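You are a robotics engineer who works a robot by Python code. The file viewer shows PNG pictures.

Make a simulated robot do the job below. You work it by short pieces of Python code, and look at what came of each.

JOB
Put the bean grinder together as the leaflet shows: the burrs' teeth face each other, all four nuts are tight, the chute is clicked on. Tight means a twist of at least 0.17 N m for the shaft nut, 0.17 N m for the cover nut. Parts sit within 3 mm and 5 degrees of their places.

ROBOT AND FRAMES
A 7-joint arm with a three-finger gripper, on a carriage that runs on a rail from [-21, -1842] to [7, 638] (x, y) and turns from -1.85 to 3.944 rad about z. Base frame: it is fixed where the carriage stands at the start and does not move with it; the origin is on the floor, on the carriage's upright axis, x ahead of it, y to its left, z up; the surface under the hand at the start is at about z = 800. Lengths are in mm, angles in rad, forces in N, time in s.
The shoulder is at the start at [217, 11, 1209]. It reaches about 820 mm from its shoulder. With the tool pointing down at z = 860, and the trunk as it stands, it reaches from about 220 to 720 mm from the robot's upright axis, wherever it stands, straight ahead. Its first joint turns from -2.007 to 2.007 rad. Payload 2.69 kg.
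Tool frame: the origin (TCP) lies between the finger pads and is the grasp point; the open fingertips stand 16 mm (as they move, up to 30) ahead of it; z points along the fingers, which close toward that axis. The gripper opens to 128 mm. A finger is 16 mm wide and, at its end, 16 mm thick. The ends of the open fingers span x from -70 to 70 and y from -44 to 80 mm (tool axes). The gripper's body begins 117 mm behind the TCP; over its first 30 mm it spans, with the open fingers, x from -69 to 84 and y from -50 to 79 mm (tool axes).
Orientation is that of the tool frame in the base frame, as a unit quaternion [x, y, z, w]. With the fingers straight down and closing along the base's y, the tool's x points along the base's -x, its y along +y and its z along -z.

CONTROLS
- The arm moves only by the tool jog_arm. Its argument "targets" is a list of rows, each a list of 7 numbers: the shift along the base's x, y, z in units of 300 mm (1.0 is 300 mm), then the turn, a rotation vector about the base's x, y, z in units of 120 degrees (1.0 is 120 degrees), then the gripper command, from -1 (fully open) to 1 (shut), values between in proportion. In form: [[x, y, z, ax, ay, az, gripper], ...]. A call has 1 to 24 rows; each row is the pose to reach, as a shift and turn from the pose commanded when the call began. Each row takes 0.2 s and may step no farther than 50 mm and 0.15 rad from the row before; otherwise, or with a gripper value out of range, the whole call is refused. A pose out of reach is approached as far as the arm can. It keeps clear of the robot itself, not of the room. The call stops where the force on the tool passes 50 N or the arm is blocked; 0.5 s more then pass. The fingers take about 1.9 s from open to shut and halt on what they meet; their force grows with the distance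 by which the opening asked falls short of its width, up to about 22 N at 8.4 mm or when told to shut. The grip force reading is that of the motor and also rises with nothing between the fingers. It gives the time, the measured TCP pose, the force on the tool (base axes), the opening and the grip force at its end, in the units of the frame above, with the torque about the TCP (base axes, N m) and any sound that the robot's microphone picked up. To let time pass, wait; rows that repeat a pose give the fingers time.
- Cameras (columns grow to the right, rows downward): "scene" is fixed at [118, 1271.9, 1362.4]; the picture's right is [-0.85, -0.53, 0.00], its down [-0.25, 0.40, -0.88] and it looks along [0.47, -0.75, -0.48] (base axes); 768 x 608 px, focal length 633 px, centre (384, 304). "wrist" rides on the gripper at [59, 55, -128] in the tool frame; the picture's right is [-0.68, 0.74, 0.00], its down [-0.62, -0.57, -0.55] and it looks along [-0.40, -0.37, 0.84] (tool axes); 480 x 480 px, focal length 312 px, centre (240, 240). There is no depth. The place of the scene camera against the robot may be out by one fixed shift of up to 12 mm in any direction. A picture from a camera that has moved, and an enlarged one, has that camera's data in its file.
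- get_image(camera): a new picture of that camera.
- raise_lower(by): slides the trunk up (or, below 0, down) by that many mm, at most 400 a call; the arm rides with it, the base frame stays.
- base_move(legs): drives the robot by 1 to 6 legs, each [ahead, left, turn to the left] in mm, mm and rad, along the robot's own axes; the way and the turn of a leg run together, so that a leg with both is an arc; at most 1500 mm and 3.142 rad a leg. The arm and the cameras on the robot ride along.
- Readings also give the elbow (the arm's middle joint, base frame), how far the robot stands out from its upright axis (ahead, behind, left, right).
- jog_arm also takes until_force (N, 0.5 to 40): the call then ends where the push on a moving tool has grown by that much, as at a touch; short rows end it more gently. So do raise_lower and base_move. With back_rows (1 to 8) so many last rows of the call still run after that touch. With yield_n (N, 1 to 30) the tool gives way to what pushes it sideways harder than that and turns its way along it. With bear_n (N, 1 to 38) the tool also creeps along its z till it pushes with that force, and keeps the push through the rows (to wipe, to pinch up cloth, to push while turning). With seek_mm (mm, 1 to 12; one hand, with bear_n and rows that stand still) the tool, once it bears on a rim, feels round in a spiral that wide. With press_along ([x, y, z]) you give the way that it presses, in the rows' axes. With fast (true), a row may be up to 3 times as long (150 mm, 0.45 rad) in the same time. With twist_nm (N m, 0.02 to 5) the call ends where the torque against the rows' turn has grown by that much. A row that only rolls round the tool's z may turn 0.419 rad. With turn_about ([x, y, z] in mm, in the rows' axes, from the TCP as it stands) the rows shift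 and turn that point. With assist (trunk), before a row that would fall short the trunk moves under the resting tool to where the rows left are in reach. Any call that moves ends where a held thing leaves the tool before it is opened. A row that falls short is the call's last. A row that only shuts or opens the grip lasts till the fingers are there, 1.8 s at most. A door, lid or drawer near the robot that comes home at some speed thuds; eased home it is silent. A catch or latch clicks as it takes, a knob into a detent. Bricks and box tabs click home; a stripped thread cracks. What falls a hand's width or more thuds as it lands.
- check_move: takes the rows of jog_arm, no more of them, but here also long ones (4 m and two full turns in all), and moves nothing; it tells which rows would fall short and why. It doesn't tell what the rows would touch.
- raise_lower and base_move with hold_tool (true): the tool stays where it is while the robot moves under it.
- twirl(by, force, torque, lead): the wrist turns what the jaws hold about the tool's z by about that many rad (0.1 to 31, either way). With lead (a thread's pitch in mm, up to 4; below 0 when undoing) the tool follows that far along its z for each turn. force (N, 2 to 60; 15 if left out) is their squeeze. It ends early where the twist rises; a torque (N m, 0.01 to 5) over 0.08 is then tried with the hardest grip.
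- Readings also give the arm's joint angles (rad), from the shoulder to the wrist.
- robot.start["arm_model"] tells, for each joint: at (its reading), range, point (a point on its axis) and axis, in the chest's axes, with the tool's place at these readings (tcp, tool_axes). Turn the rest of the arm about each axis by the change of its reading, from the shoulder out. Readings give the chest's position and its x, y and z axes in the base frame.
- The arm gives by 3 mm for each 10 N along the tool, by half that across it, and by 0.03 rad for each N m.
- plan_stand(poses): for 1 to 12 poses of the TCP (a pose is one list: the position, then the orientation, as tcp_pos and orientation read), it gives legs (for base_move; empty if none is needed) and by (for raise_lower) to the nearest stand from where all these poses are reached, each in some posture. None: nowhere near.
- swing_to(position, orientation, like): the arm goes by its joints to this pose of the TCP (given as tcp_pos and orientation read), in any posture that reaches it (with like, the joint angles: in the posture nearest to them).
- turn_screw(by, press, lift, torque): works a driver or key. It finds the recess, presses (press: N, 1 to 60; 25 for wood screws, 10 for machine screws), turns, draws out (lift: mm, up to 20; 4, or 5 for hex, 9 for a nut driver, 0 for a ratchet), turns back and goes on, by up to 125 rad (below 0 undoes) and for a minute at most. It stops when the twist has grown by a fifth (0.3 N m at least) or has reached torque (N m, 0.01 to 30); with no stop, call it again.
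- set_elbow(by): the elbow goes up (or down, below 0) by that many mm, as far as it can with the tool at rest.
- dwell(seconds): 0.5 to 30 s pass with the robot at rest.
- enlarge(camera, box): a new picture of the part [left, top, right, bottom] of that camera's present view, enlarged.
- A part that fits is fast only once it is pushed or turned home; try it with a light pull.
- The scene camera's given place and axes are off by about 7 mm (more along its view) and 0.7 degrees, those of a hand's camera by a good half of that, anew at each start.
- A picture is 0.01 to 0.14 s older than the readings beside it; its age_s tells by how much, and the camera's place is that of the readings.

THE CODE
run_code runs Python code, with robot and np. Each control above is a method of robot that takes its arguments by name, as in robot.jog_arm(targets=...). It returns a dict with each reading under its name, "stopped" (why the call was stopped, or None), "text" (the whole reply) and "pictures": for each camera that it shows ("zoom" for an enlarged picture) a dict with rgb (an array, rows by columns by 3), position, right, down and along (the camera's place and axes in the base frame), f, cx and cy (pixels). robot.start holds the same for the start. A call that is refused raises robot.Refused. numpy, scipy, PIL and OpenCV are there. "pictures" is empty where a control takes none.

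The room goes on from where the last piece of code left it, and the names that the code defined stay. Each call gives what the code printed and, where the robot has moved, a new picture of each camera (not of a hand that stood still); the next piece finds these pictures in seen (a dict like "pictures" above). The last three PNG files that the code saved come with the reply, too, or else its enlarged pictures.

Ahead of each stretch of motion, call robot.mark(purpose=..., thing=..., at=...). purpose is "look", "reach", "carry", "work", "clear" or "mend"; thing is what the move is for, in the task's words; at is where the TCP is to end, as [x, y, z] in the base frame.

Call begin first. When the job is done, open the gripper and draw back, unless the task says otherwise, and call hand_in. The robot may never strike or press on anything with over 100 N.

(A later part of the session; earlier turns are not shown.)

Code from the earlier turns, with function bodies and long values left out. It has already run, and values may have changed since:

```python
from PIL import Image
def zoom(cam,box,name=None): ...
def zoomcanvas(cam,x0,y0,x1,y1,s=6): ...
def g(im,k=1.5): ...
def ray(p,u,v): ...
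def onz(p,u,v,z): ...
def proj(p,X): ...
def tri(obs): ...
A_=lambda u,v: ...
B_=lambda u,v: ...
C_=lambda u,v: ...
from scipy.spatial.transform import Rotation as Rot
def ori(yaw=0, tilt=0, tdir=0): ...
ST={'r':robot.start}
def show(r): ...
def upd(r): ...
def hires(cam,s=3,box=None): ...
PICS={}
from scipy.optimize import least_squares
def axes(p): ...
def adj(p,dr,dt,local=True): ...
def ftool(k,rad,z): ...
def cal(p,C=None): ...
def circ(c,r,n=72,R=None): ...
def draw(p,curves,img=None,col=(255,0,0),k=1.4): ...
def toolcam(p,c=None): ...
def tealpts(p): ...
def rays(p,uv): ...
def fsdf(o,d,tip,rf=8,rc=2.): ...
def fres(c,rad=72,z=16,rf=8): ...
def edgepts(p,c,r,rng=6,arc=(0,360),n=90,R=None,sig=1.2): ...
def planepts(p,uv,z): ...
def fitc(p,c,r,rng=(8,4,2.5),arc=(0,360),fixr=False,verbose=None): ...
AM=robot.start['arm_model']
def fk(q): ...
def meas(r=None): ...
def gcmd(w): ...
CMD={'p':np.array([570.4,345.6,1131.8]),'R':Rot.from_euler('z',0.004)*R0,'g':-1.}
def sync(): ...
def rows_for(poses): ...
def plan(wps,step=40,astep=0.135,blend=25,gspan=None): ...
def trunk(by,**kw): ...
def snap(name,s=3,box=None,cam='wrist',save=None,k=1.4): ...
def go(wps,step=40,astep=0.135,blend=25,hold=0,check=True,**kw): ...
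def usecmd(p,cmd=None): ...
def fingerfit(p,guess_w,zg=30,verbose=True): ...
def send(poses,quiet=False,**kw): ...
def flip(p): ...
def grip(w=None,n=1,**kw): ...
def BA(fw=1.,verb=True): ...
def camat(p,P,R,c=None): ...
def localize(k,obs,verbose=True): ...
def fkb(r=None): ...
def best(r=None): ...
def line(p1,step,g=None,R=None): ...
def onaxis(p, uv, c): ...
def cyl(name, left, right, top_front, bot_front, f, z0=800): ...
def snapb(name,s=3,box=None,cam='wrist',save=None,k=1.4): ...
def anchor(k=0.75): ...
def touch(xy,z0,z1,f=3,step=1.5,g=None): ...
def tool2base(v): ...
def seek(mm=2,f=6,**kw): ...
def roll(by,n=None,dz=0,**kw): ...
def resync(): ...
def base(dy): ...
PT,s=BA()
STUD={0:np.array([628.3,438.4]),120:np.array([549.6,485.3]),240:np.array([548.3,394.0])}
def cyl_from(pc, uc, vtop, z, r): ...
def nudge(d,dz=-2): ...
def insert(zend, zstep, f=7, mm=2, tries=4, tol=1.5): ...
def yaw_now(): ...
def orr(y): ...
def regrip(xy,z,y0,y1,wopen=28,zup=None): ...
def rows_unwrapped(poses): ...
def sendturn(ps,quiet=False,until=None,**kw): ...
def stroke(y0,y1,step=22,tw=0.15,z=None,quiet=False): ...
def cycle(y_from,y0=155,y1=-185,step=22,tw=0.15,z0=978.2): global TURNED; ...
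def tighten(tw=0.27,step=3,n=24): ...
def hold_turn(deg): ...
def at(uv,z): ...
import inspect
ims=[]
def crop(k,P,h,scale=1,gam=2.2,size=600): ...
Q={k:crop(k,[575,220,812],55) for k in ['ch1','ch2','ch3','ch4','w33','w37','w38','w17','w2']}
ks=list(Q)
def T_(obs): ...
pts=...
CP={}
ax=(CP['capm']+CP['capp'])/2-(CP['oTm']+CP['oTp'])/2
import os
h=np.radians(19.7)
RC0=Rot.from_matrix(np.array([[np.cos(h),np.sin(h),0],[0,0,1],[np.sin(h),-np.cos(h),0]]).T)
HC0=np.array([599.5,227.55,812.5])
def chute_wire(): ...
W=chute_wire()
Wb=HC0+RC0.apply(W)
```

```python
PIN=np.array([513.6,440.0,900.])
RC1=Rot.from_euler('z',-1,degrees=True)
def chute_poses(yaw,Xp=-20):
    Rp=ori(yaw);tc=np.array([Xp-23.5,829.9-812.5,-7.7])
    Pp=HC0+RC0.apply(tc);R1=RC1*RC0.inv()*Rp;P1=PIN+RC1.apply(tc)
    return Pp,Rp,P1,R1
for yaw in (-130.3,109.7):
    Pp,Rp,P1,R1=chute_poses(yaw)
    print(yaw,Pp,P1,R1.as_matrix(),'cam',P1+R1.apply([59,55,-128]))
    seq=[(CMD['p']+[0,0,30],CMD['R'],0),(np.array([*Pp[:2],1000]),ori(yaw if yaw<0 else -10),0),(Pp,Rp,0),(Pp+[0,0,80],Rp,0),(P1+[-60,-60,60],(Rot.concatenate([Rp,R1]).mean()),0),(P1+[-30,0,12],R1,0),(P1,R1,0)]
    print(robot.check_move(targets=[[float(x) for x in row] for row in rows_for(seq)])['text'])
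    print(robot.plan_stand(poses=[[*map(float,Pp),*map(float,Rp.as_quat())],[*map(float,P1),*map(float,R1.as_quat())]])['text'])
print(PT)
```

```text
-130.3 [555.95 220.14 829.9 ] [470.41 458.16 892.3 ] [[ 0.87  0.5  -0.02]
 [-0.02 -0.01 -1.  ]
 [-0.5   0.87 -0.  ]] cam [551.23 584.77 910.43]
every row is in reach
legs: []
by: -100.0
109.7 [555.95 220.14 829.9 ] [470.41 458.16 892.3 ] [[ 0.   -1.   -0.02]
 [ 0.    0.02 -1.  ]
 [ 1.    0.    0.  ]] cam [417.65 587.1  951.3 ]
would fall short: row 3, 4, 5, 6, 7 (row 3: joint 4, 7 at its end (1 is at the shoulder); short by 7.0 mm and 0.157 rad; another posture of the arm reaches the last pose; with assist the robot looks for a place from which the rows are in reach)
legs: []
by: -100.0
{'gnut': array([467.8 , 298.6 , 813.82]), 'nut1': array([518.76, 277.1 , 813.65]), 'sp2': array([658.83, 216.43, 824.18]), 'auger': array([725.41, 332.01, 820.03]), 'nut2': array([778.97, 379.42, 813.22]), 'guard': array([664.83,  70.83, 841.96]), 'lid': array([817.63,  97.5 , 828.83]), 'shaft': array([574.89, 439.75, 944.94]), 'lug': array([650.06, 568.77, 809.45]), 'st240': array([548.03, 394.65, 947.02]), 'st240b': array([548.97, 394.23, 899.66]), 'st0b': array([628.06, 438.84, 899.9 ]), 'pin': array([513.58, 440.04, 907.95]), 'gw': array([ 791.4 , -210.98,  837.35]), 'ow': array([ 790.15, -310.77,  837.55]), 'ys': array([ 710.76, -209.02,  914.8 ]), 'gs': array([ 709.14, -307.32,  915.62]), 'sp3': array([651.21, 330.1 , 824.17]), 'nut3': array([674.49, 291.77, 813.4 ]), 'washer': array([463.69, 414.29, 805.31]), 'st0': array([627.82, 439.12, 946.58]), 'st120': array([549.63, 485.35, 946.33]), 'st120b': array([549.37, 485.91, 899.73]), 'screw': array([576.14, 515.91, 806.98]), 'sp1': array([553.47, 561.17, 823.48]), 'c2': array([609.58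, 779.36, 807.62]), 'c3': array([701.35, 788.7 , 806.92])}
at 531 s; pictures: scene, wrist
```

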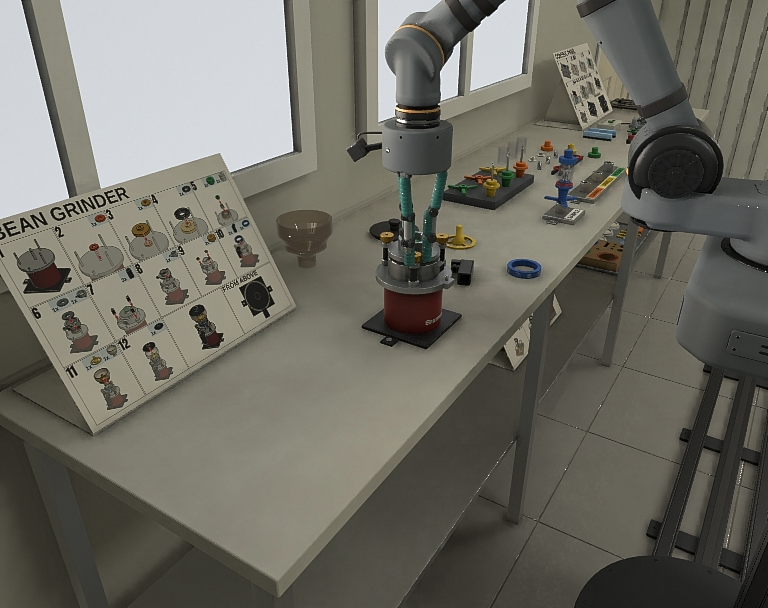

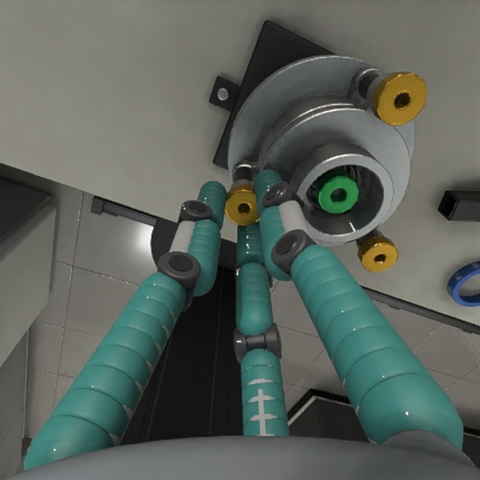

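```python
RG=np.array(AM['range'])
def links(q):
    pts=[np.array(p_,float) for p_ in AM['point']]+[np.array(AM['tcp'],float)]
    for i in range(6,-1,-1):
        ax=np.array(AM['axis'][i],float);ax/=np.linalg.norm(ax);pt=np.array(AM['point'][i],float)
        M=Rot.from_rotvec(ax*(q[i]-AM['at'][i])).as_matrix()
        for j in range(i+1,8):pts[j]=pt+M@(pts[j]-pt)
    return np.array(pts)
def ik(P,R,q0,ch):
    def f(q):
        p_,R_=fk(q);return np.r_[p_+ch-P,(Rot.from_matrix(R_)*R.inv()).as_rotvec()*300,(q-q0)*1.0]
    s=least_squares(f,np.clip(q0,RG[:,0]+1e-4,RG[:,1]-1e-4),bounds=(RG[:,0],RG[:,1]));return s.x,np.linalg.norm(s.fun[:6])
def track(seq,ch,q=None,n=8):
    from scipy.spatial.transform import Slerp
    q=np.array(ST['r']['joint angles']) if q is None else q
    p0,R_=fk(q);p0=p0+ch;R_=Rot.from_matrix(R_)
    for P,R in seq:
        sl=Slerp([0,1],Rot.concatenate([R_,R]));em=0
        for t in np.arange(1,n+1)/n:
            q,e=ik(p0+(P-p0)*t,sl(t),q,ch);em=max(em,e)
        p0,R_=P,R;L=links(q)+ch
        print(np.round(P),'q',q,'err %.1f'%em,'elbow',np.round(L[3]),'wrist',np.round(L[5]))
    return q
Pp,Rp,P1,R1=chute_poses(-130.3)
for ch in ([5,376,1130],[5,376,1030]):
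    track([(Pp,Rp),(P1+[-60,-60,60],Rot.concatenate([Rp,R1]).mean()),(P1,R1)],np.array(ch,float))
# tab views
good=[]
for k,p_ in PICS.items():
    if p_.get('cam')=='wrist' and 'tcp' in p_:
        c_=cal(p_);X=np.array([508,440,900.]);dd=(X-c_['position'])@c_['along']
        if dd>0:
            u,v=proj(c_,X)
            if 40<u<c_['rgb'].shape[1]-40 and 40<v<c_['rgb'].shape[0]-40:good.append((round(c_['f']/dd,1),k))
print(sorted(good)[::-1])
```

```text
[556. 220. 830.] q [ 0.19  0.17  0.79  1.91 -0.13  0.51  1.79] err 0.0 elbow [ 434.  266. 1306.] wrist [ 556.  220. 1110.]
[410. 398. 952.] q [-1.89  1.71  0.74  1.78 -1.31  1.18  3.  ] err 0.0 elbow [ 231.  566. 1319.] wrist [ 393.  596. 1150.]
[470. 458. 892.] q [-1.39  0.9   1.65  0.94 -1.97  2.31  2.85] err 4.2 elbow [ 342.  666. 1073.] wrist [475. 738. 892.]
[556. 220. 830.] q [ 0.2   0.15  0.54  1.87 -0.22  0.86  1.7 ] err 0.0 elbow [ 385.  283. 1259.] wrist [ 556.  220. 1110.]
[410. 398. 952.] q [-0.83  0.39  0.13  2.34 -1.2   1.37  3.  ] err 0.0 elbow [ 237.  523. 1310.] wrist [ 393.  596. 1150.]
[470. 458. 892.] q [-1.35  0.85  1.28  1.35 -1.94  2.29  2.9 ] err 0.0 elbow [ 349.  668. 1078.] wrist [475. 738. 892.]
[(np.float64(7.4), 'w41'), (np.float64(7.3), 'w40'), (np.float64(7.1), 'w39'), (np.float64(7.0), 'w3'), (np.float64(5.8), 'w51f'), (np.float64(4.7), 'w9'), (np.float64(4.4), 'w7'), (np.float64(4.4), 'w38'), (np.float64(4.4), 'w10'), (np.float64(4.1), 'w36'), (np.float64(3.9), 'w6'), (np.float64(3.9), 'w24'), (np.float64(3.9), 'w22'), (np.float64(3.7), 'w44f'), (np.float64(2.9), 'w13')]
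at 531 s; pictures: none, as the robot has not moved
```

```python
def family(P,R,ch,q0):
    out=[]
    q=q0.copy()
    for q1 in np.arange(-1.9,0.6,0.3):
        def f(q):
            p_,R_=fk(q);return np.r_[p_+ch-P,(Rot.from_matrix(R_)*R.inv()).as_rotvec()*300,(q[0]-q1)*300]
        s=least_squares(f,q);
        if np.linalg.norm(s.fun)<0.1:
            q=s.x;print('   ',np.round(q,2),'elbow',np.round(links(q)[3]+ch),'margin %.2f'%np.min(np.minimum(q-RG[:,0],RG[:,1]-q)))
for ch in ([5,376,1130],[5,500,1130],[5,376,1030],[5,600,1130]):
    print(ch);family(P1,R1,np.array(ch,float),np.array([-1.39,0.9,1.65,0.94,-1.97,2.31,2.85]))
Q2={k:crop(k,[515,440,905],30) for k in ['w41','w40','w39','w3','w51f','w38']}
ks=list(Q2)
for k in ks:print(k,np.round(Q2[k]['position']))
Image.fromarray(np.vstack([np.hstack([g(Q2[k]['rgb'],1.5) for k in ks[i*3:i*3+3]]) for i in range(2)])).save('a.png')
```

```text
[5, 376, 1130]
    [-1.6   1.14  1.8   0.54 -2.17  2.45  2.5 ] elbow [ 304.  653. 1030.] margin 0.35
    [-1.3   0.78  1.61  1.05 -1.91  2.28  2.94] elbow [ 355.  669. 1083.] margin 0.06
    [-1.    0.38  1.55  1.25 -1.75  2.21  3.13] elbow [ 385.  674. 1100.] margin -0.13
    [-0.7  -0.03  1.54  1.31 -1.63  2.22  3.18] elbow [ 399.  670. 1105.] margin -0.18
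    [-0.4  -0.45  1.56  1.23 -1.6   2.33  3.09] elbow [ 400.  653. 1099.] margin -0.09
    [-0.1  -0.84  1.63  1.   -1.76  2.62  2.79] elbow [ 390.  621. 1078.] margin 0.21
[5, 500, 1130]
    [-1.6   1.41  1.61  1.06 -2.07  2.05  3.04] elbow [ 341.  712. 1084.] margin -0.04
    [-1.3   1.07  1.52  1.38 -1.99  2.    3.3 ] elbow [ 388.  717. 1110.] margin -0.29
    [-1.    0.69  1.48  1.59 -1.87  1.95  3.48] elbow [ 425.  722. 1122.] margin -0.48
    [-0.7   0.26  1.46  1.69 -1.72  1.9   3.59] elbow [ 447.  725. 1126.] margin -0.59
    [-0.4  -0.19  1.46  1.7  -1.57  1.89  3.6 ] elbow [ 450.  722. 1126.] margin -0.60
    [-0.1  -0.62  1.47  1.61 -1.48  1.97  3.5 ] elbow [ 439.  706. 1123.] margin -0.50
    [ 0.2  -1.01  1.51  1.42 -1.49  2.14  3.31] elbow [ 418.  678. 1113.] margin -0.30
    [ 0.5  -1.36  1.59  1.12 -1.68  2.43  2.97] elbow [ 391.  641. 1090.] margin 0.03
[5, 376, 1030]
    [-1.6   1.14  1.38  1.08 -2.08  2.37  2.67] elbow [ 319.  661. 1051.] margin 0.33
    [-1.3   0.78  1.27  1.39 -1.91  2.28  2.94] elbow [ 354.  669. 1082.] margin 0.07
    [-1.    0.38  1.22  1.56 -1.77  2.24  3.08] elbow [ 380.  671. 1097.] margin -0.08
    [-0.7  -0.03  1.2   1.61 -1.66  2.26  3.13] elbow [ 394.  665. 1101.] margin -0.13
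    [-0.4  -0.45  1.22  1.54 -1.63  2.36  3.05] elbow [ 396.  648. 1095.] margin -0.05
    [-0.1  -0.84  1.28  1.35 -1.76  2.62  2.8 ] elbow [ 390.  622. 1079.] margin 0.20
[5, 600, 1130]
    [-1.9   1.92  1.79  0.58 -2.19  1.91  2.8 ] elbow [ 287.  742. 1034.] margin 0.05
    [-1.6   1.65  1.59  1.12 -2.2   1.89  3.15] elbow [ 347.  744. 1090.] margin -0.15
    [-1.3   1.34  1.5   1.44 -2.2   1.91  3.38] elbow [ 396.  741. 1114.] margin -0.38
    [-1.    0.98  1.47  1.67 -2.15  1.91  3.57] elbow [ 439.  737. 1125.] margin -0.57
    [-0.7   0.57  1.46  1.82 -2.03  1.88  3.72] elbow [ 472.  738. 1128.] margin -0.72
    [-0.4   0.12  1.46  1.89 -1.85  1.83  3.81] elbow [ 488.  742. 1128.] margin -0.81
    [-0.1  -0.35  1.46  1.87 -1.67  1.8   3.79] elbow [ 482.  741. 1128.] margin -0.79
    [ 0.2  -0.78  1.46  1.76 -1.56  1.85  3.66] elbow [ 460.  728. 1127.] margin -0.66
    [ 0.5  -1.16  1.48  1.57 -1.55  2.    3.46] elbow [ 431.  703. 1121.] margin -0.45
w41 [ 582.  322. 1114.]
w40 [ 582.  319. 1115.]
w39 [ 582.  321. 1123.]
w3 [ 436.  492. 1012.]
w51f [ 591.  413. 1115.]
w38 [553. 205. 998.]
at 531 s; pictures: a.png
```

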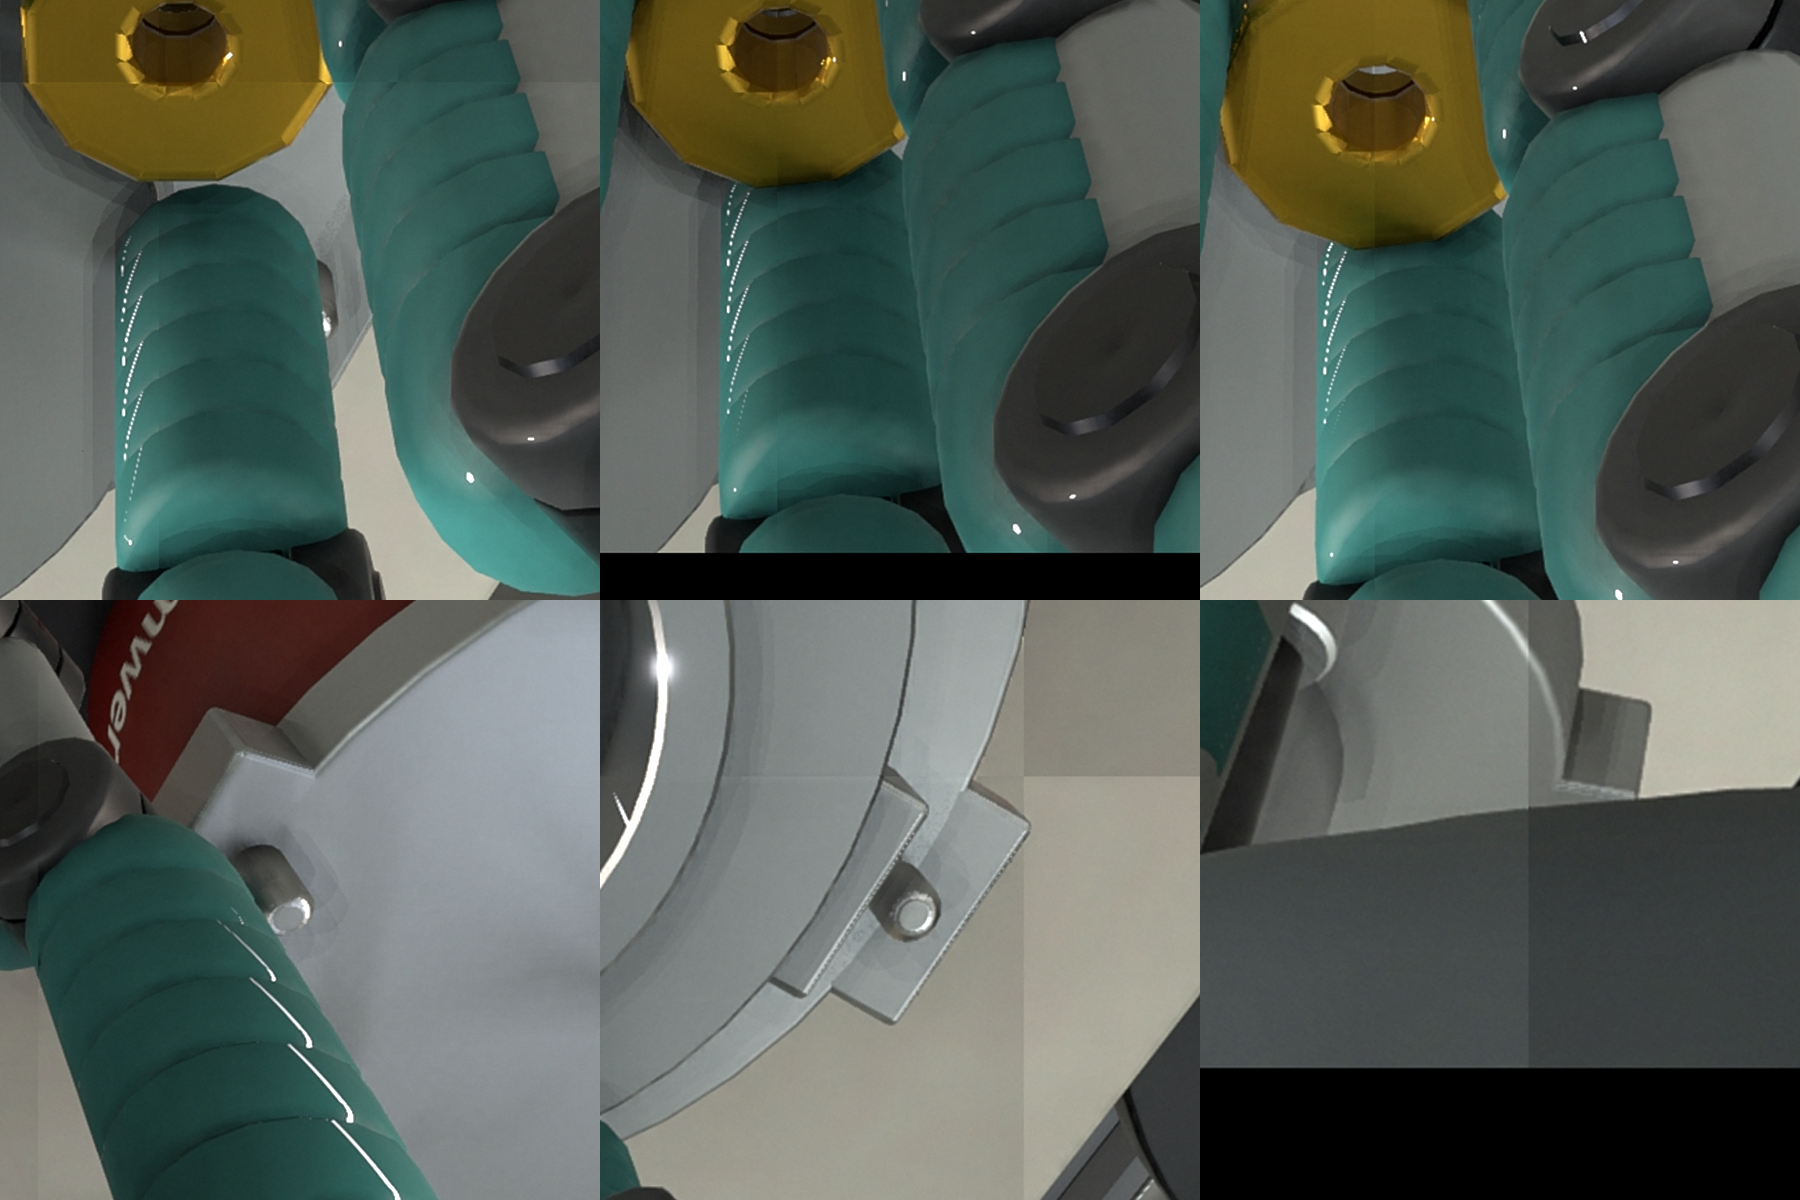

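```python
q_=Q2['w51f']
pn=onz(q_,314,314,908);print('pin',pn)
for nm,u,v,z_ in [('tab1',430,225,900),('tab2',295,422,900),('tabroot1',367,190,900),('tabroot2',235,388,900),('out1',327,207,924.5),('out2',205,394,924.5)]:
    print(nm,onz(q_,u,v,z_)-pn)
q_=Q2['w3'];pn=onz(q_,291,314,908);print('pin',pn,onz(q_,243,151,900)-pn,onz(q_,315,172,900)-pn)
for z_ in (890,891,892):print(onz(q_,212,108,z_)-pn)
# outlet height from the scene camera
p_=snapb('s52',6,(430,255,470,295),'scene');c_=cal(p_)
print(c_['rgb'].shape)
Qs=crop('s52',[515,440,910],25)
Image.fromarray(g(Qs['rgb'],1.6)).save('a.png')
```

```text
pin [514.04 440.09 908.  ]
tab1 [ -7.99 -11.6   -8.  ]
tab2 [-7.96 11.22 -8.  ]
tabroot1 [ -0.33 -11.39  -8.  ]
tabroot2 [-0.23 11.17 -8.  ]
out1 [ 10.72 -10.35  16.5 ]
out2 [10.7   8.58 16.5 ]
pin [512.86 439.74 908.  ] [-9.04 11.53 -8.  ] [-1.1  11.63 -8.  ]
[ -8.68  11.32 -18.  ]
[ -9.24  11.66 -17.  ]
[ -9.8  12.  -16. ]
(240, 240, 3)
at 531 s; pictures: a.png
```

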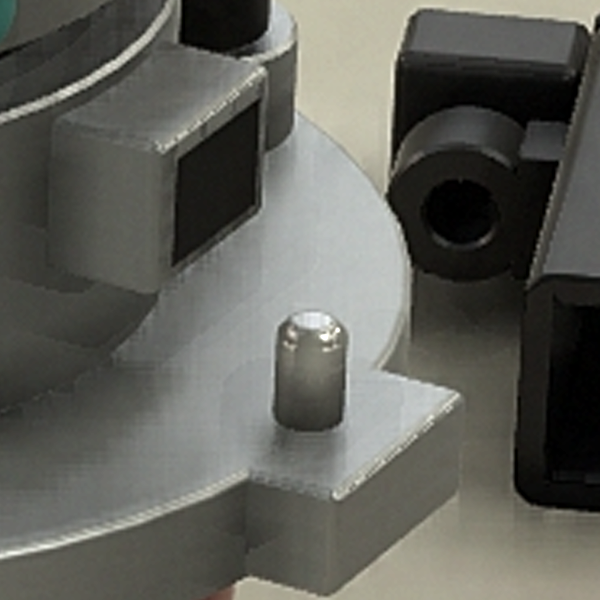

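```python
robot.mark(purpose='clear',thing='cover nut',at=[550,485,1002])
CMD['R']=ori(-116.2)
grip(27.5,quiet=True)
r=send(line([549.8,484.8,1000],10),quiet=True);print(r['stopped'],r['wrist_force'],r['grip_width'])
Pp,Rp,P1,R1=chute_poses(-130.3)
robot.mark(purpose='reach',thing='chute',at=[float(x) for x in Pp])
r=go([([552,440,1012],ori(-119),gcmd(45)),([555,300,1008],ori(-127),gcmd(90)),([Pp[0],Pp[1]+5,930],Rp,gcmd(94)),([Pp[0],Pp[1],866],Rp,gcmd(94))],step=36)
p_=snapb('w53',3,None,'wrist')
c_=cal(p_)
Image.fromarray(draw(c_,[Wb],k=1.6)).save('a.png')
```

```text
None [1.0, 0.4, -0.1] 27.9
t 535.6 tcp [555.5, 223.6, 867.1] q [0.91, 0.415, -0.001, -0.004] F [-0.6, -0.3, 0.0] T [-0.02, 0.01, -0.02] w 93.8 gf 0.1 stop None
    joint angles: [0.166, 0.222, 0.696, 1.902, -0.155, 0.637, 1.742] | joints allow a turn about the tool's z of: [1.396, -4.887] | best [556.35 220.76 867.37] cmd [555.95 220.14 866.  ]
at 536 s; pictures: scene, wrist, a.png
```

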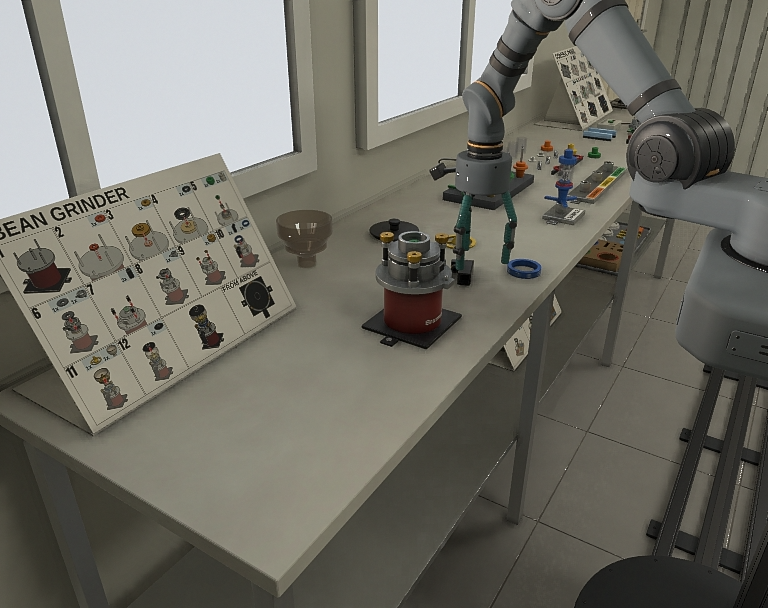

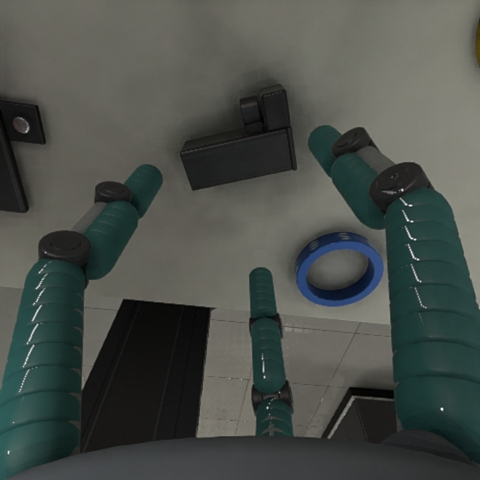

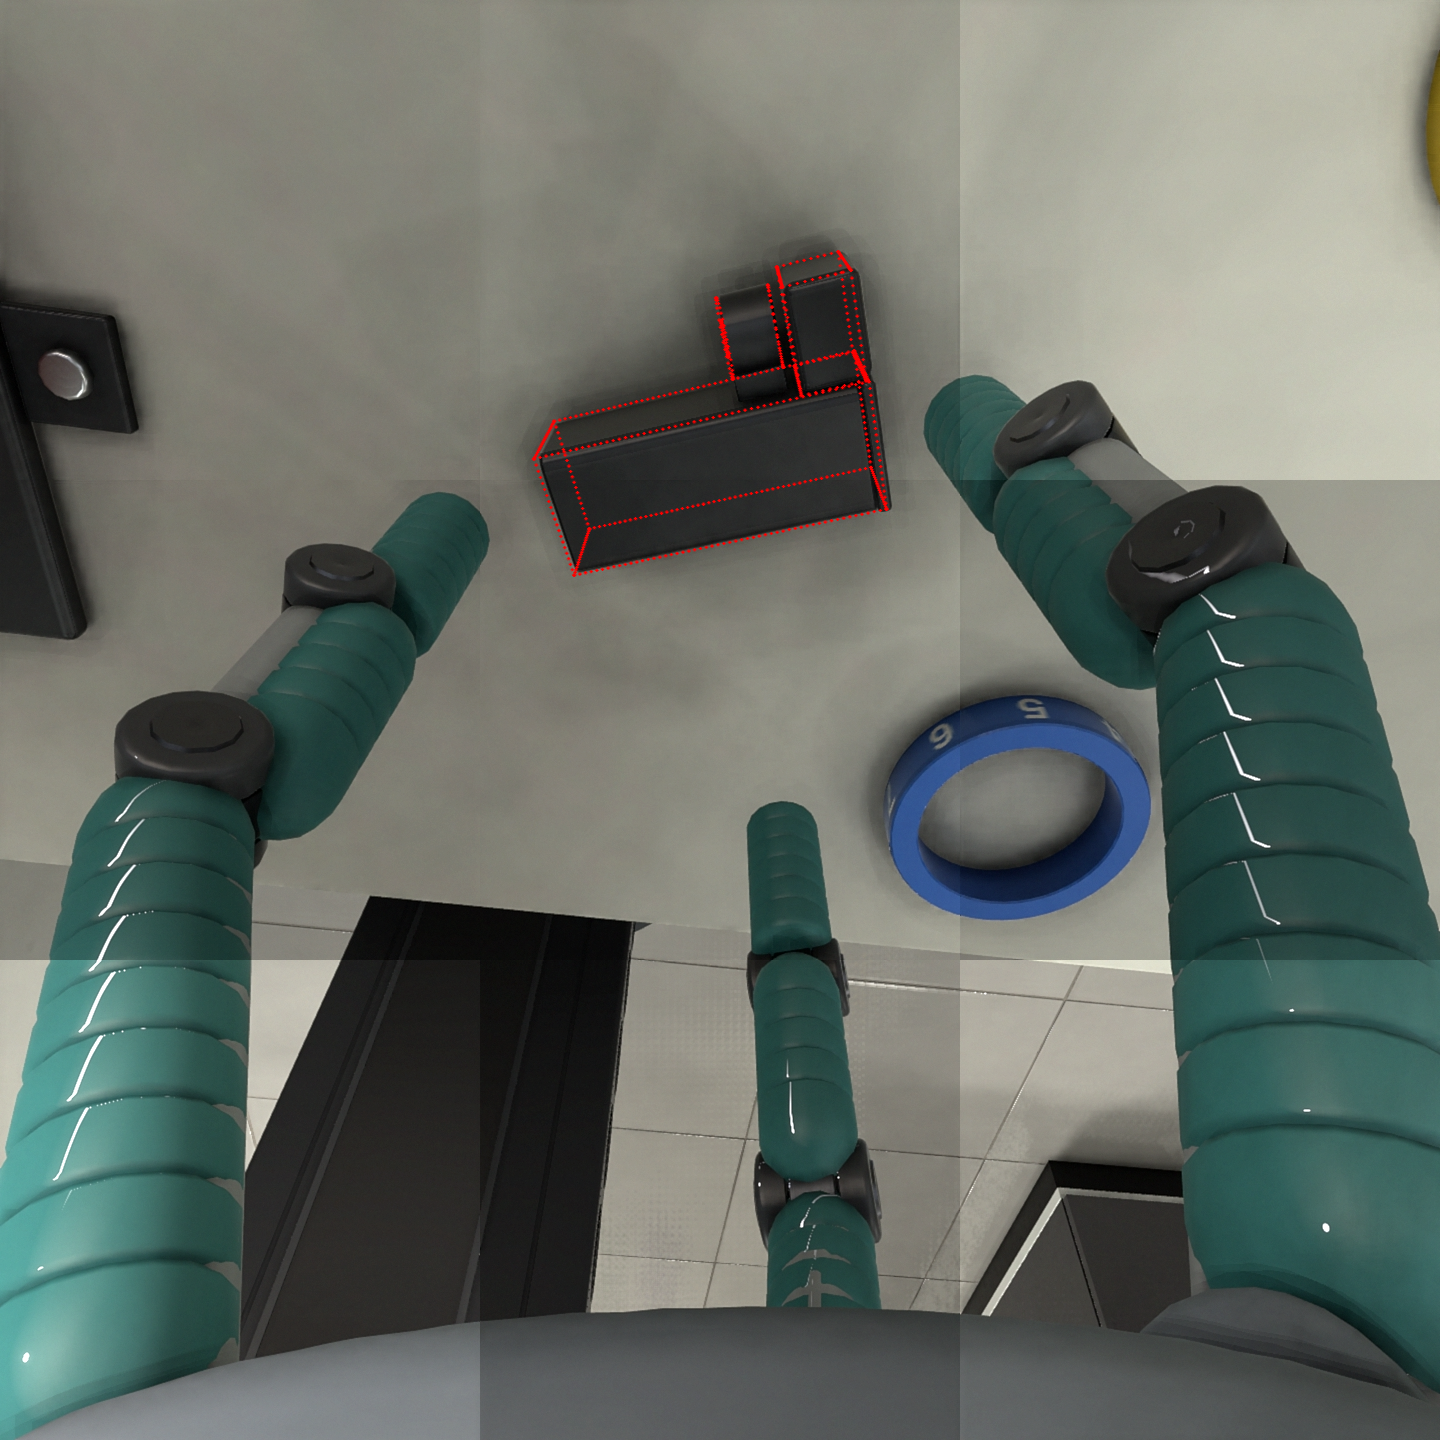

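```python
r=send(line([556.0,219.0,830.2],10),quiet=True);print(best(),r['wrist_force'],r['stopped'])
r=grip(84,quiet=True);print(best(),r['wrist_force'],r['grip_width'])
p_=snapb('w54',4,(120,60,360,300),'wrist');c_=cal(p_)
Image.fromarray(draw(c_,[Wb],k=1.8)).save('a.png')
```

```text
[555.13 218.44 830.6 ] [-0.7, -0.2, -0.3] None
[554.82 218.62 830.7 ] [-0.7, 0.3, 0.5] 83.8
at 537 s; pictures: scene, wrist, a.png
```

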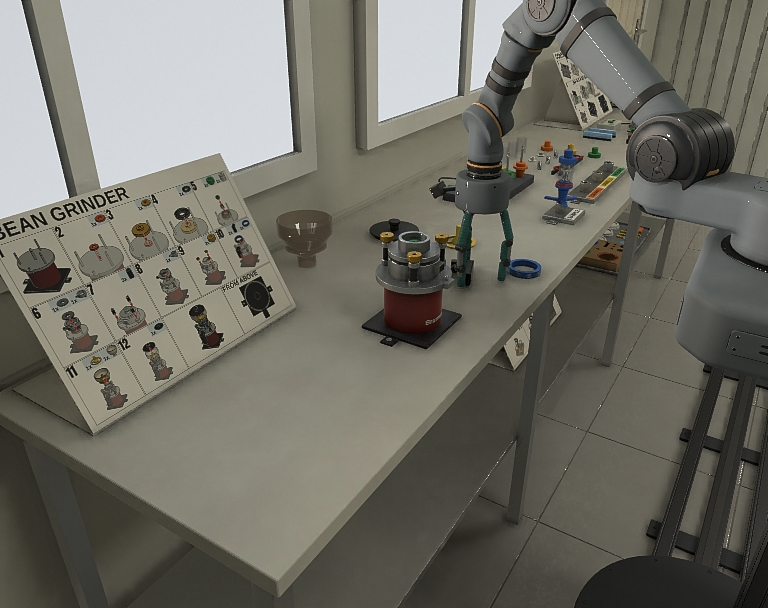

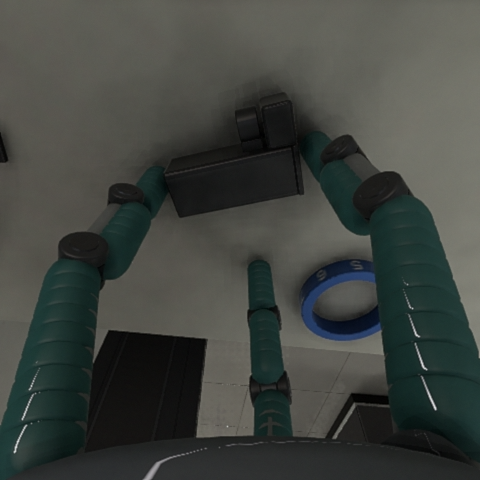

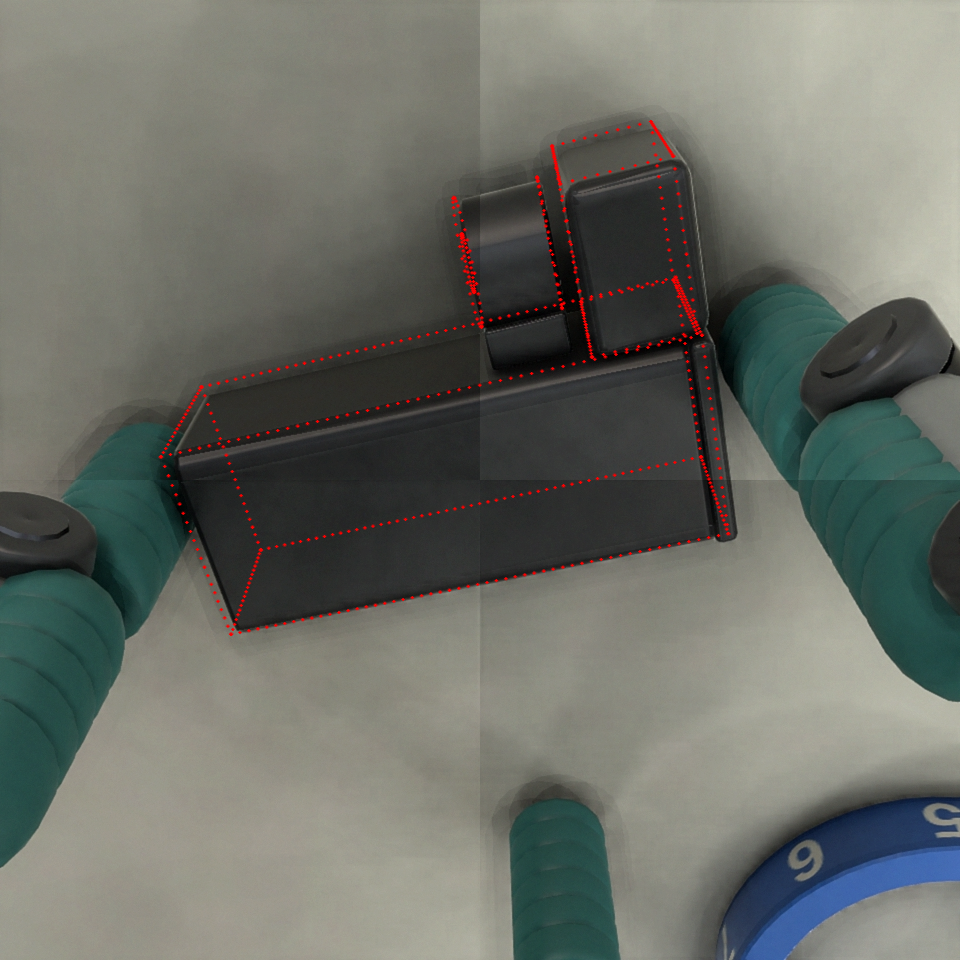

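```python
r=grip(None,quiet=True);print(best(),r['wrist_force'],r['wrist_torque'],r['grip_width'],r['grip_force'])
p_=snapb('w55',4,(120,60,360,300),'wrist');c_=cal(p_)
Image.fromarray(draw(c_,[Wb+RC0.apply([0,0,1.2])],k=1.8)).save('a.png')
```

```text
[555.12 218.71 830.85] [-0.2, 0.3, 0.3] [0.01, -0.01, 0.0] 78.0 22.1
at 538 s; pictures: scene, wrist, a.png
```

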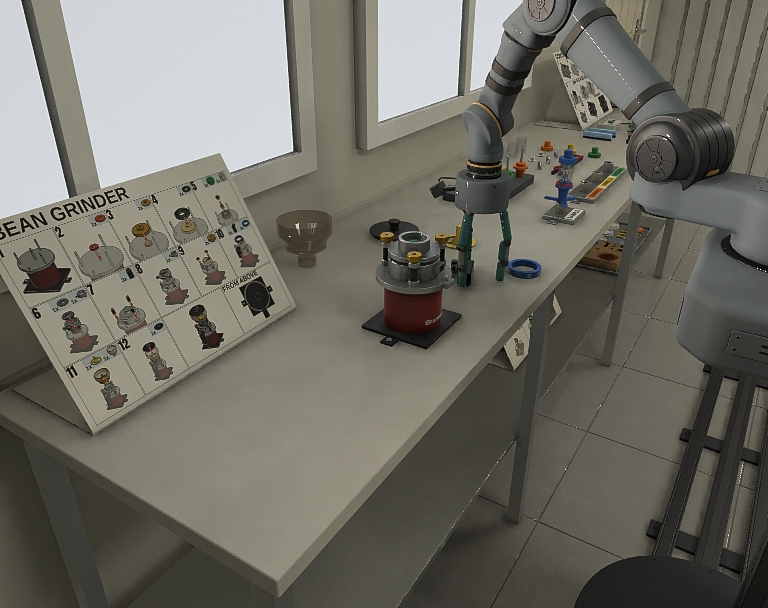

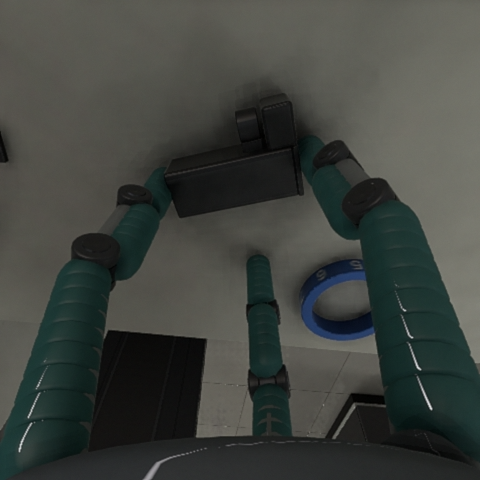

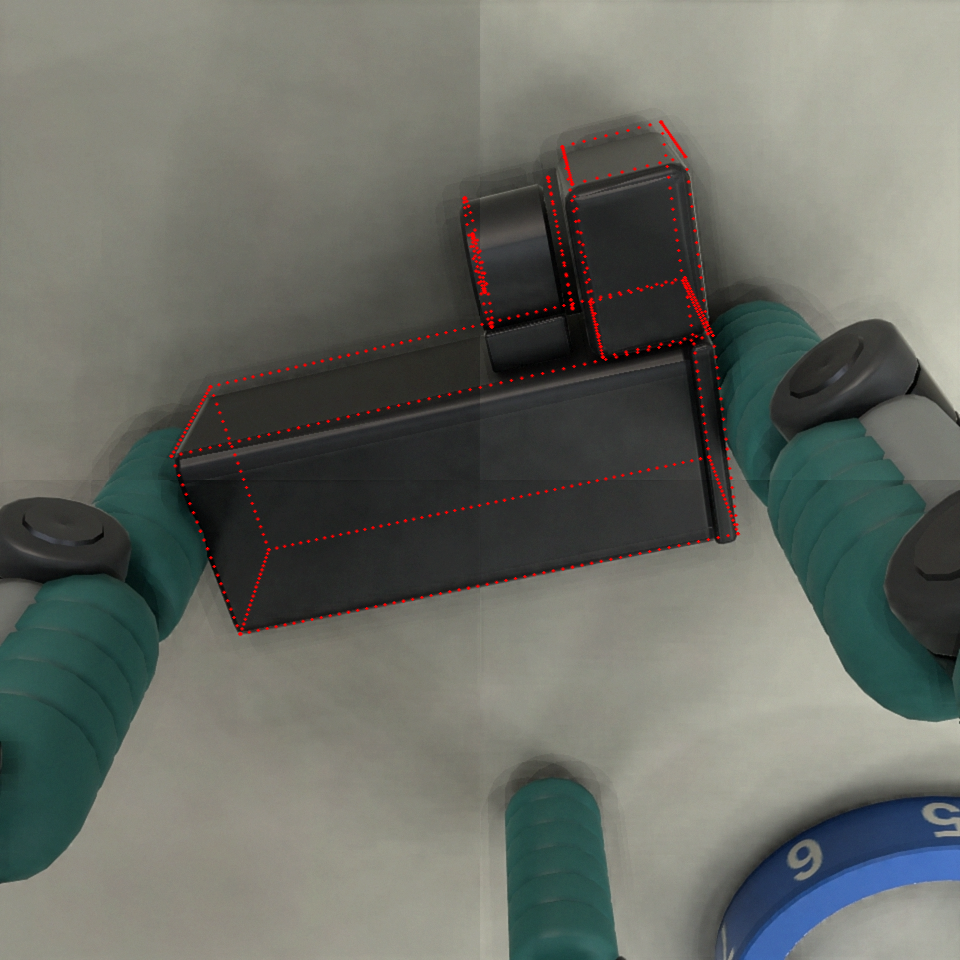

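```python
Rt=Rot.concatenate([meas()[1],fkb()[1]]).mean();Pt=best()
HCg=HC0+RC0.apply([-0.5,0,1.0])
CH_p=Rt.inv().apply(HCg-Pt);CH_R=Rt.inv()*RC0
print(CH_p,CH_R.as_matrix())
robot.mark(purpose='carry',thing='chute',at=[470,458,892])
r=send(line([554,220,862],10),quiet=True);print(best(),r['wrist_force'],r['wrist_torque'],r['grip_width'],r['stopped'])
p_=snapb('w56',4,(120,60,360,300),'wrist');c_=toolcam(p_)
Image.fromarray(draw(c_,[CH_p+CH_R.apply(W)],k=1.8)).save('a.png')
```

```text
[34.82 28.46 18.19] [[ 0.87  0.   -0.49]
 [ 0.49 -0.01  0.87]
 [-0.   -1.   -0.01]]
[551.96 221.72 862.23] [0.2, 0.3, -0.6] [0.02, 0.03, -0.02] 78.0 None
at 539 s; pictures: scene, wrist, a.png
```

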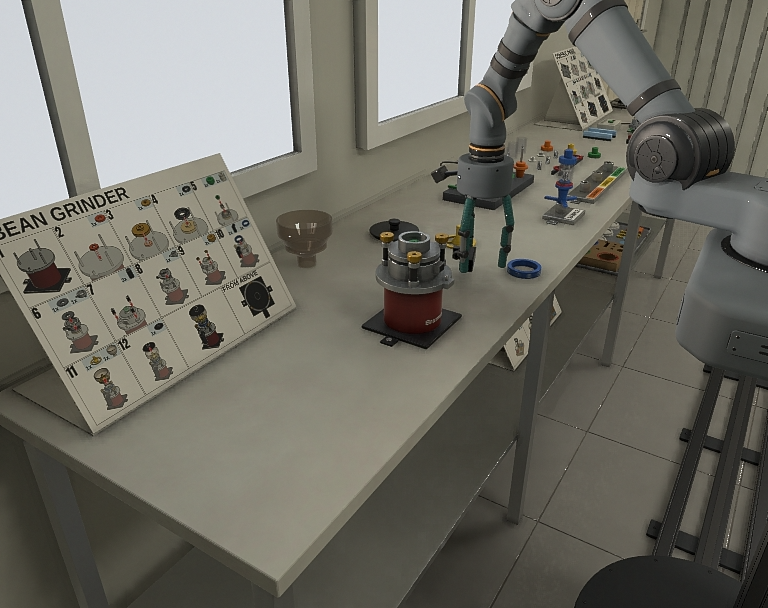

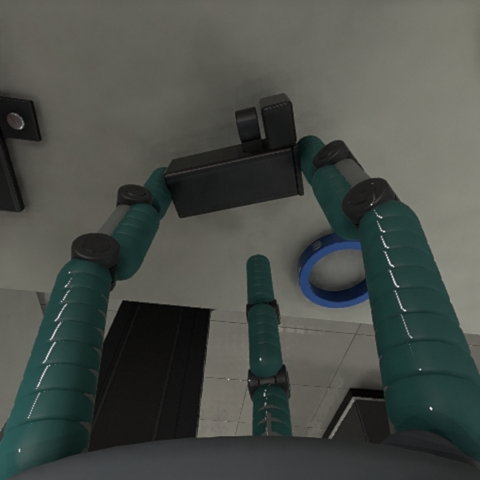

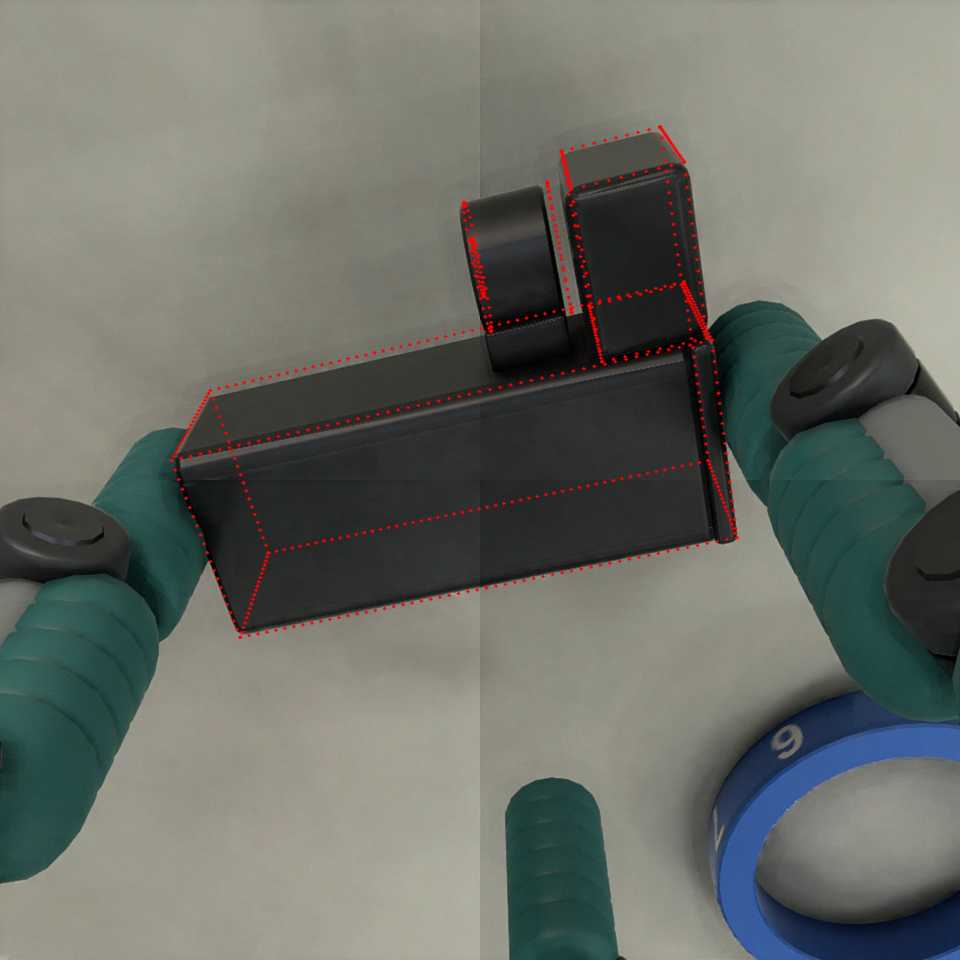

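```python
R1=RC1*CH_R.inv();P1=PIN-R1.apply(CH_p);print(P1,R1.as_matrix())
from scipy.spatial.transform import Slerp
sl=Slerp([0,1],Rot.concatenate([CMD['R'],R1]))
HOV=P1+[-11,0,12.5]
wps=[([525,262,925],sl(0.12),None),([462,360,945],sl(0.52),None),([447,445,922],sl(0.9),None),(HOV,R1,None)]
ps=plan(wps,step=30,astep=0.10,blend=30);print(len(ps))
def grinder_dist(X):
    X=np.atleast_2d(X);r_=np.hypot(X[:,0]-575.5,X[:,1]-439.3);d=[]
    for rr,z0,z1 in ((49,800,890),(63,890,900),(43,900,942),(26,942,961)):
        d.append(np.hypot(np.maximum(r_-rr,0),np.maximum(0,np.maximum(z0-X[:,2],X[:,2]-z1))))
    for s_ in STUD.values():
        r2=np.hypot(X[:,0]-s_[0],X[:,1]-s_[1]);d.append(np.hypot(np.maximum(r2-11.5,0),np.maximum(0,np.maximum(900-X[:,2],X[:,2]-955))))
    d.append(np.linalg.norm(np.maximum(0,np.abs(X-[510,440,900])-[5,12,10]),axis=1))
    return np.min(d,0)
def hand_spheres(w):
    S=[]
    for a_ in (90,210,330):
        u=np.array([np.cos(np.radians(a_)),np.sin(np.radians(a_)),0])
        for rr,z_,rad in ((w/2+8,22,8),(w/2+8,10,8),(w/2+12,-3,13),(w/2+16,-25,11),(w/2+24,-45,15),(w/4+38,-80,14),(38,-115,16)):S.append([*(u*rr+[0,0,z_]),rad])
    S+=[[0,0,-150,58],[0,0,-200,55],[0,0,-280,62],[59,55,-132,24],[50,47,-160,25]]
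    return np.array(S)
HS=hand_spheres(78)
for P_,R_,g_ in ps:
    X=P_+R_.apply(HS[:,:3]);Cw=P_+R_.apply(CH_p+CH_R.apply(W))
    print(np.round(P_),'hand %.0f table %.0f chute %.0f'%((grinder_dist(X)-HS[:,3]).min(),(X[:,2]-800-HS[:,3]).min(),grinder_dist(Cw).min()))
full=ps[::-1][::1][::-1]+[(P1+[0,0,12],R1,1.),(P1-[0,0,6],R1,1.)]
print(robot.check_move(targets=[[float(x) for x in row] for row in rows_for(full)])['text'])
```

```text
[469.67 459.12 892.37] [[ 0.87  0.49 -0.02]
 [-0.01 -0.02 -1.  ]
 [-0.49  0.87 -0.01]]
18
[546. 231. 879.] hand 70 table 47 chute 105
[536. 246. 901.] hand 55 table 66 chute 90
[526. 261. 919.] hand 38 table 81 chute 78
[516. 276. 928.] hand 24 table 87 chute 68
[506. 291. 931.] hand 14 table 86 chute 58
[497. 306. 934.] hand 12 table 87 chute 49
[487. 321. 937.] hand 18 table 87 chute 44
[478. 335. 940.] hand 21 table 88 chute 42
[469. 350. 943.] hand 17 table 89 chute 41
[462. 365. 943.] hand 15 table 88 chute 38
[459. 378. 940.] hand 11 table 85 chute 32
[456. 392. 936.] hand 12 table 81 chute 28
[454. 405. 933.] hand 16 table 77 chute 23
[452. 419. 929.] hand 18 table 74 chute 22
[449. 432. 925.] hand 20 table 68 chute 20
[450. 444. 920.] hand 20 table 57 chute 14
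[454. 454. 911.] hand 22 table 44 chute 7
[459. 459. 905.] hand 24 table 36 chute 2
every row is in reach
at 539 s; pictures: scene, wrist
```

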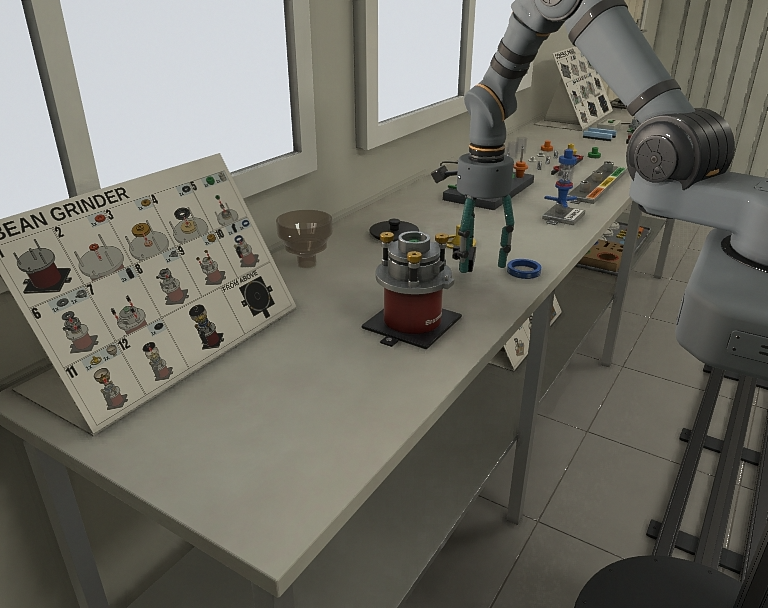

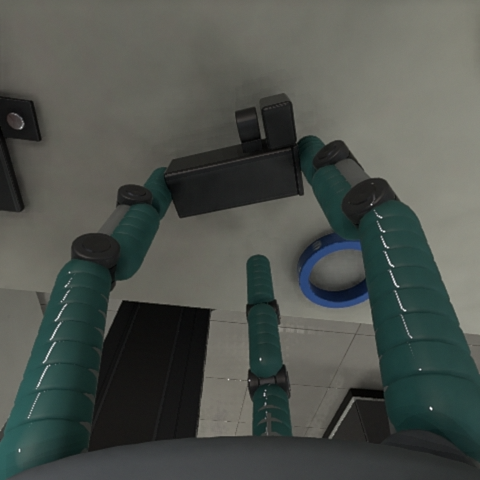

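```python
HOV=P1+[-18,0,13.5]
wps=[([508,250,935],sl(0.12),None),([440,350,960],sl(0.52),None),([432,446,926],sl(0.92),None),(HOV,R1,None)]
ps=plan(wps,step=30,astep=0.10,blend=30);print(len(ps))
mh=[]
for P_,R_,g_ in ps:
    X=P_+R_.apply(HS[:,:3]);Cw=P_+R_.apply(CH_p+CH_R.apply(W));mh.append((int((grinder_dist(X)-HS[:,3]).min()),int(grinder_dist(Cw).min())))
print(mh)
t_=robot.check_move(targets=[[float(x) for x in row] for row in rows_for(ps+[(P1+[0,0,12],R1,1.),(P1-[0,0,6],R1,1.)])])['text'];print(t_)
if 'every row is in reach' in t_ and min(m_[0] for m_ in mh)>22:
    r=send(ps)
    print((meas()[1]*R1.inv()).as_rotvec(degrees=True),(fkb()[1]*R1.inv()).as_rotvec(degrees=True),fkb()[0])
    p_=snapb('w57',3,None,'wrist');c_=toolcam(p_)
    Image.fromarray(draw(c_,[CH_p+CH_R.apply(W)],k=1.6)).save('a.png')
```

```text
18
[(74, 109), (64, 100), (54, 94), (45, 86), (37, 77), (34, 69), (37, 65), (45, 64), (42, 67), (40, 61), (36, 54), (31, 48), (30, 42), (33, 39), (34, 35), (32, 26), (28, 15), (27, 3)]
every row is in reach
t 546.0 tcp [450.4, 463.9, 902.5] q [0.692, 0.167, -0.183, 0.678] F [0.2, -0.4, 0.0] T [-0.03, 0.01, 0.0] w 78.0 gf 21.2 stop None
    joint angles: [0.017, -1.0, 1.583, 1.023, -1.756, 2.695, 2.772] | joints allow a turn about the tool's z of: [0.349, -6.283] | best [451.2  461.23 902.79] cmd [451.67 459.12 905.87]
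[ 0.4  -0.68 -0.4 ] [ 0.26 -0.77 -0.38] [450.19 462.75 903.08]
at 546 s; pictures: scene, wrist, a.png
```

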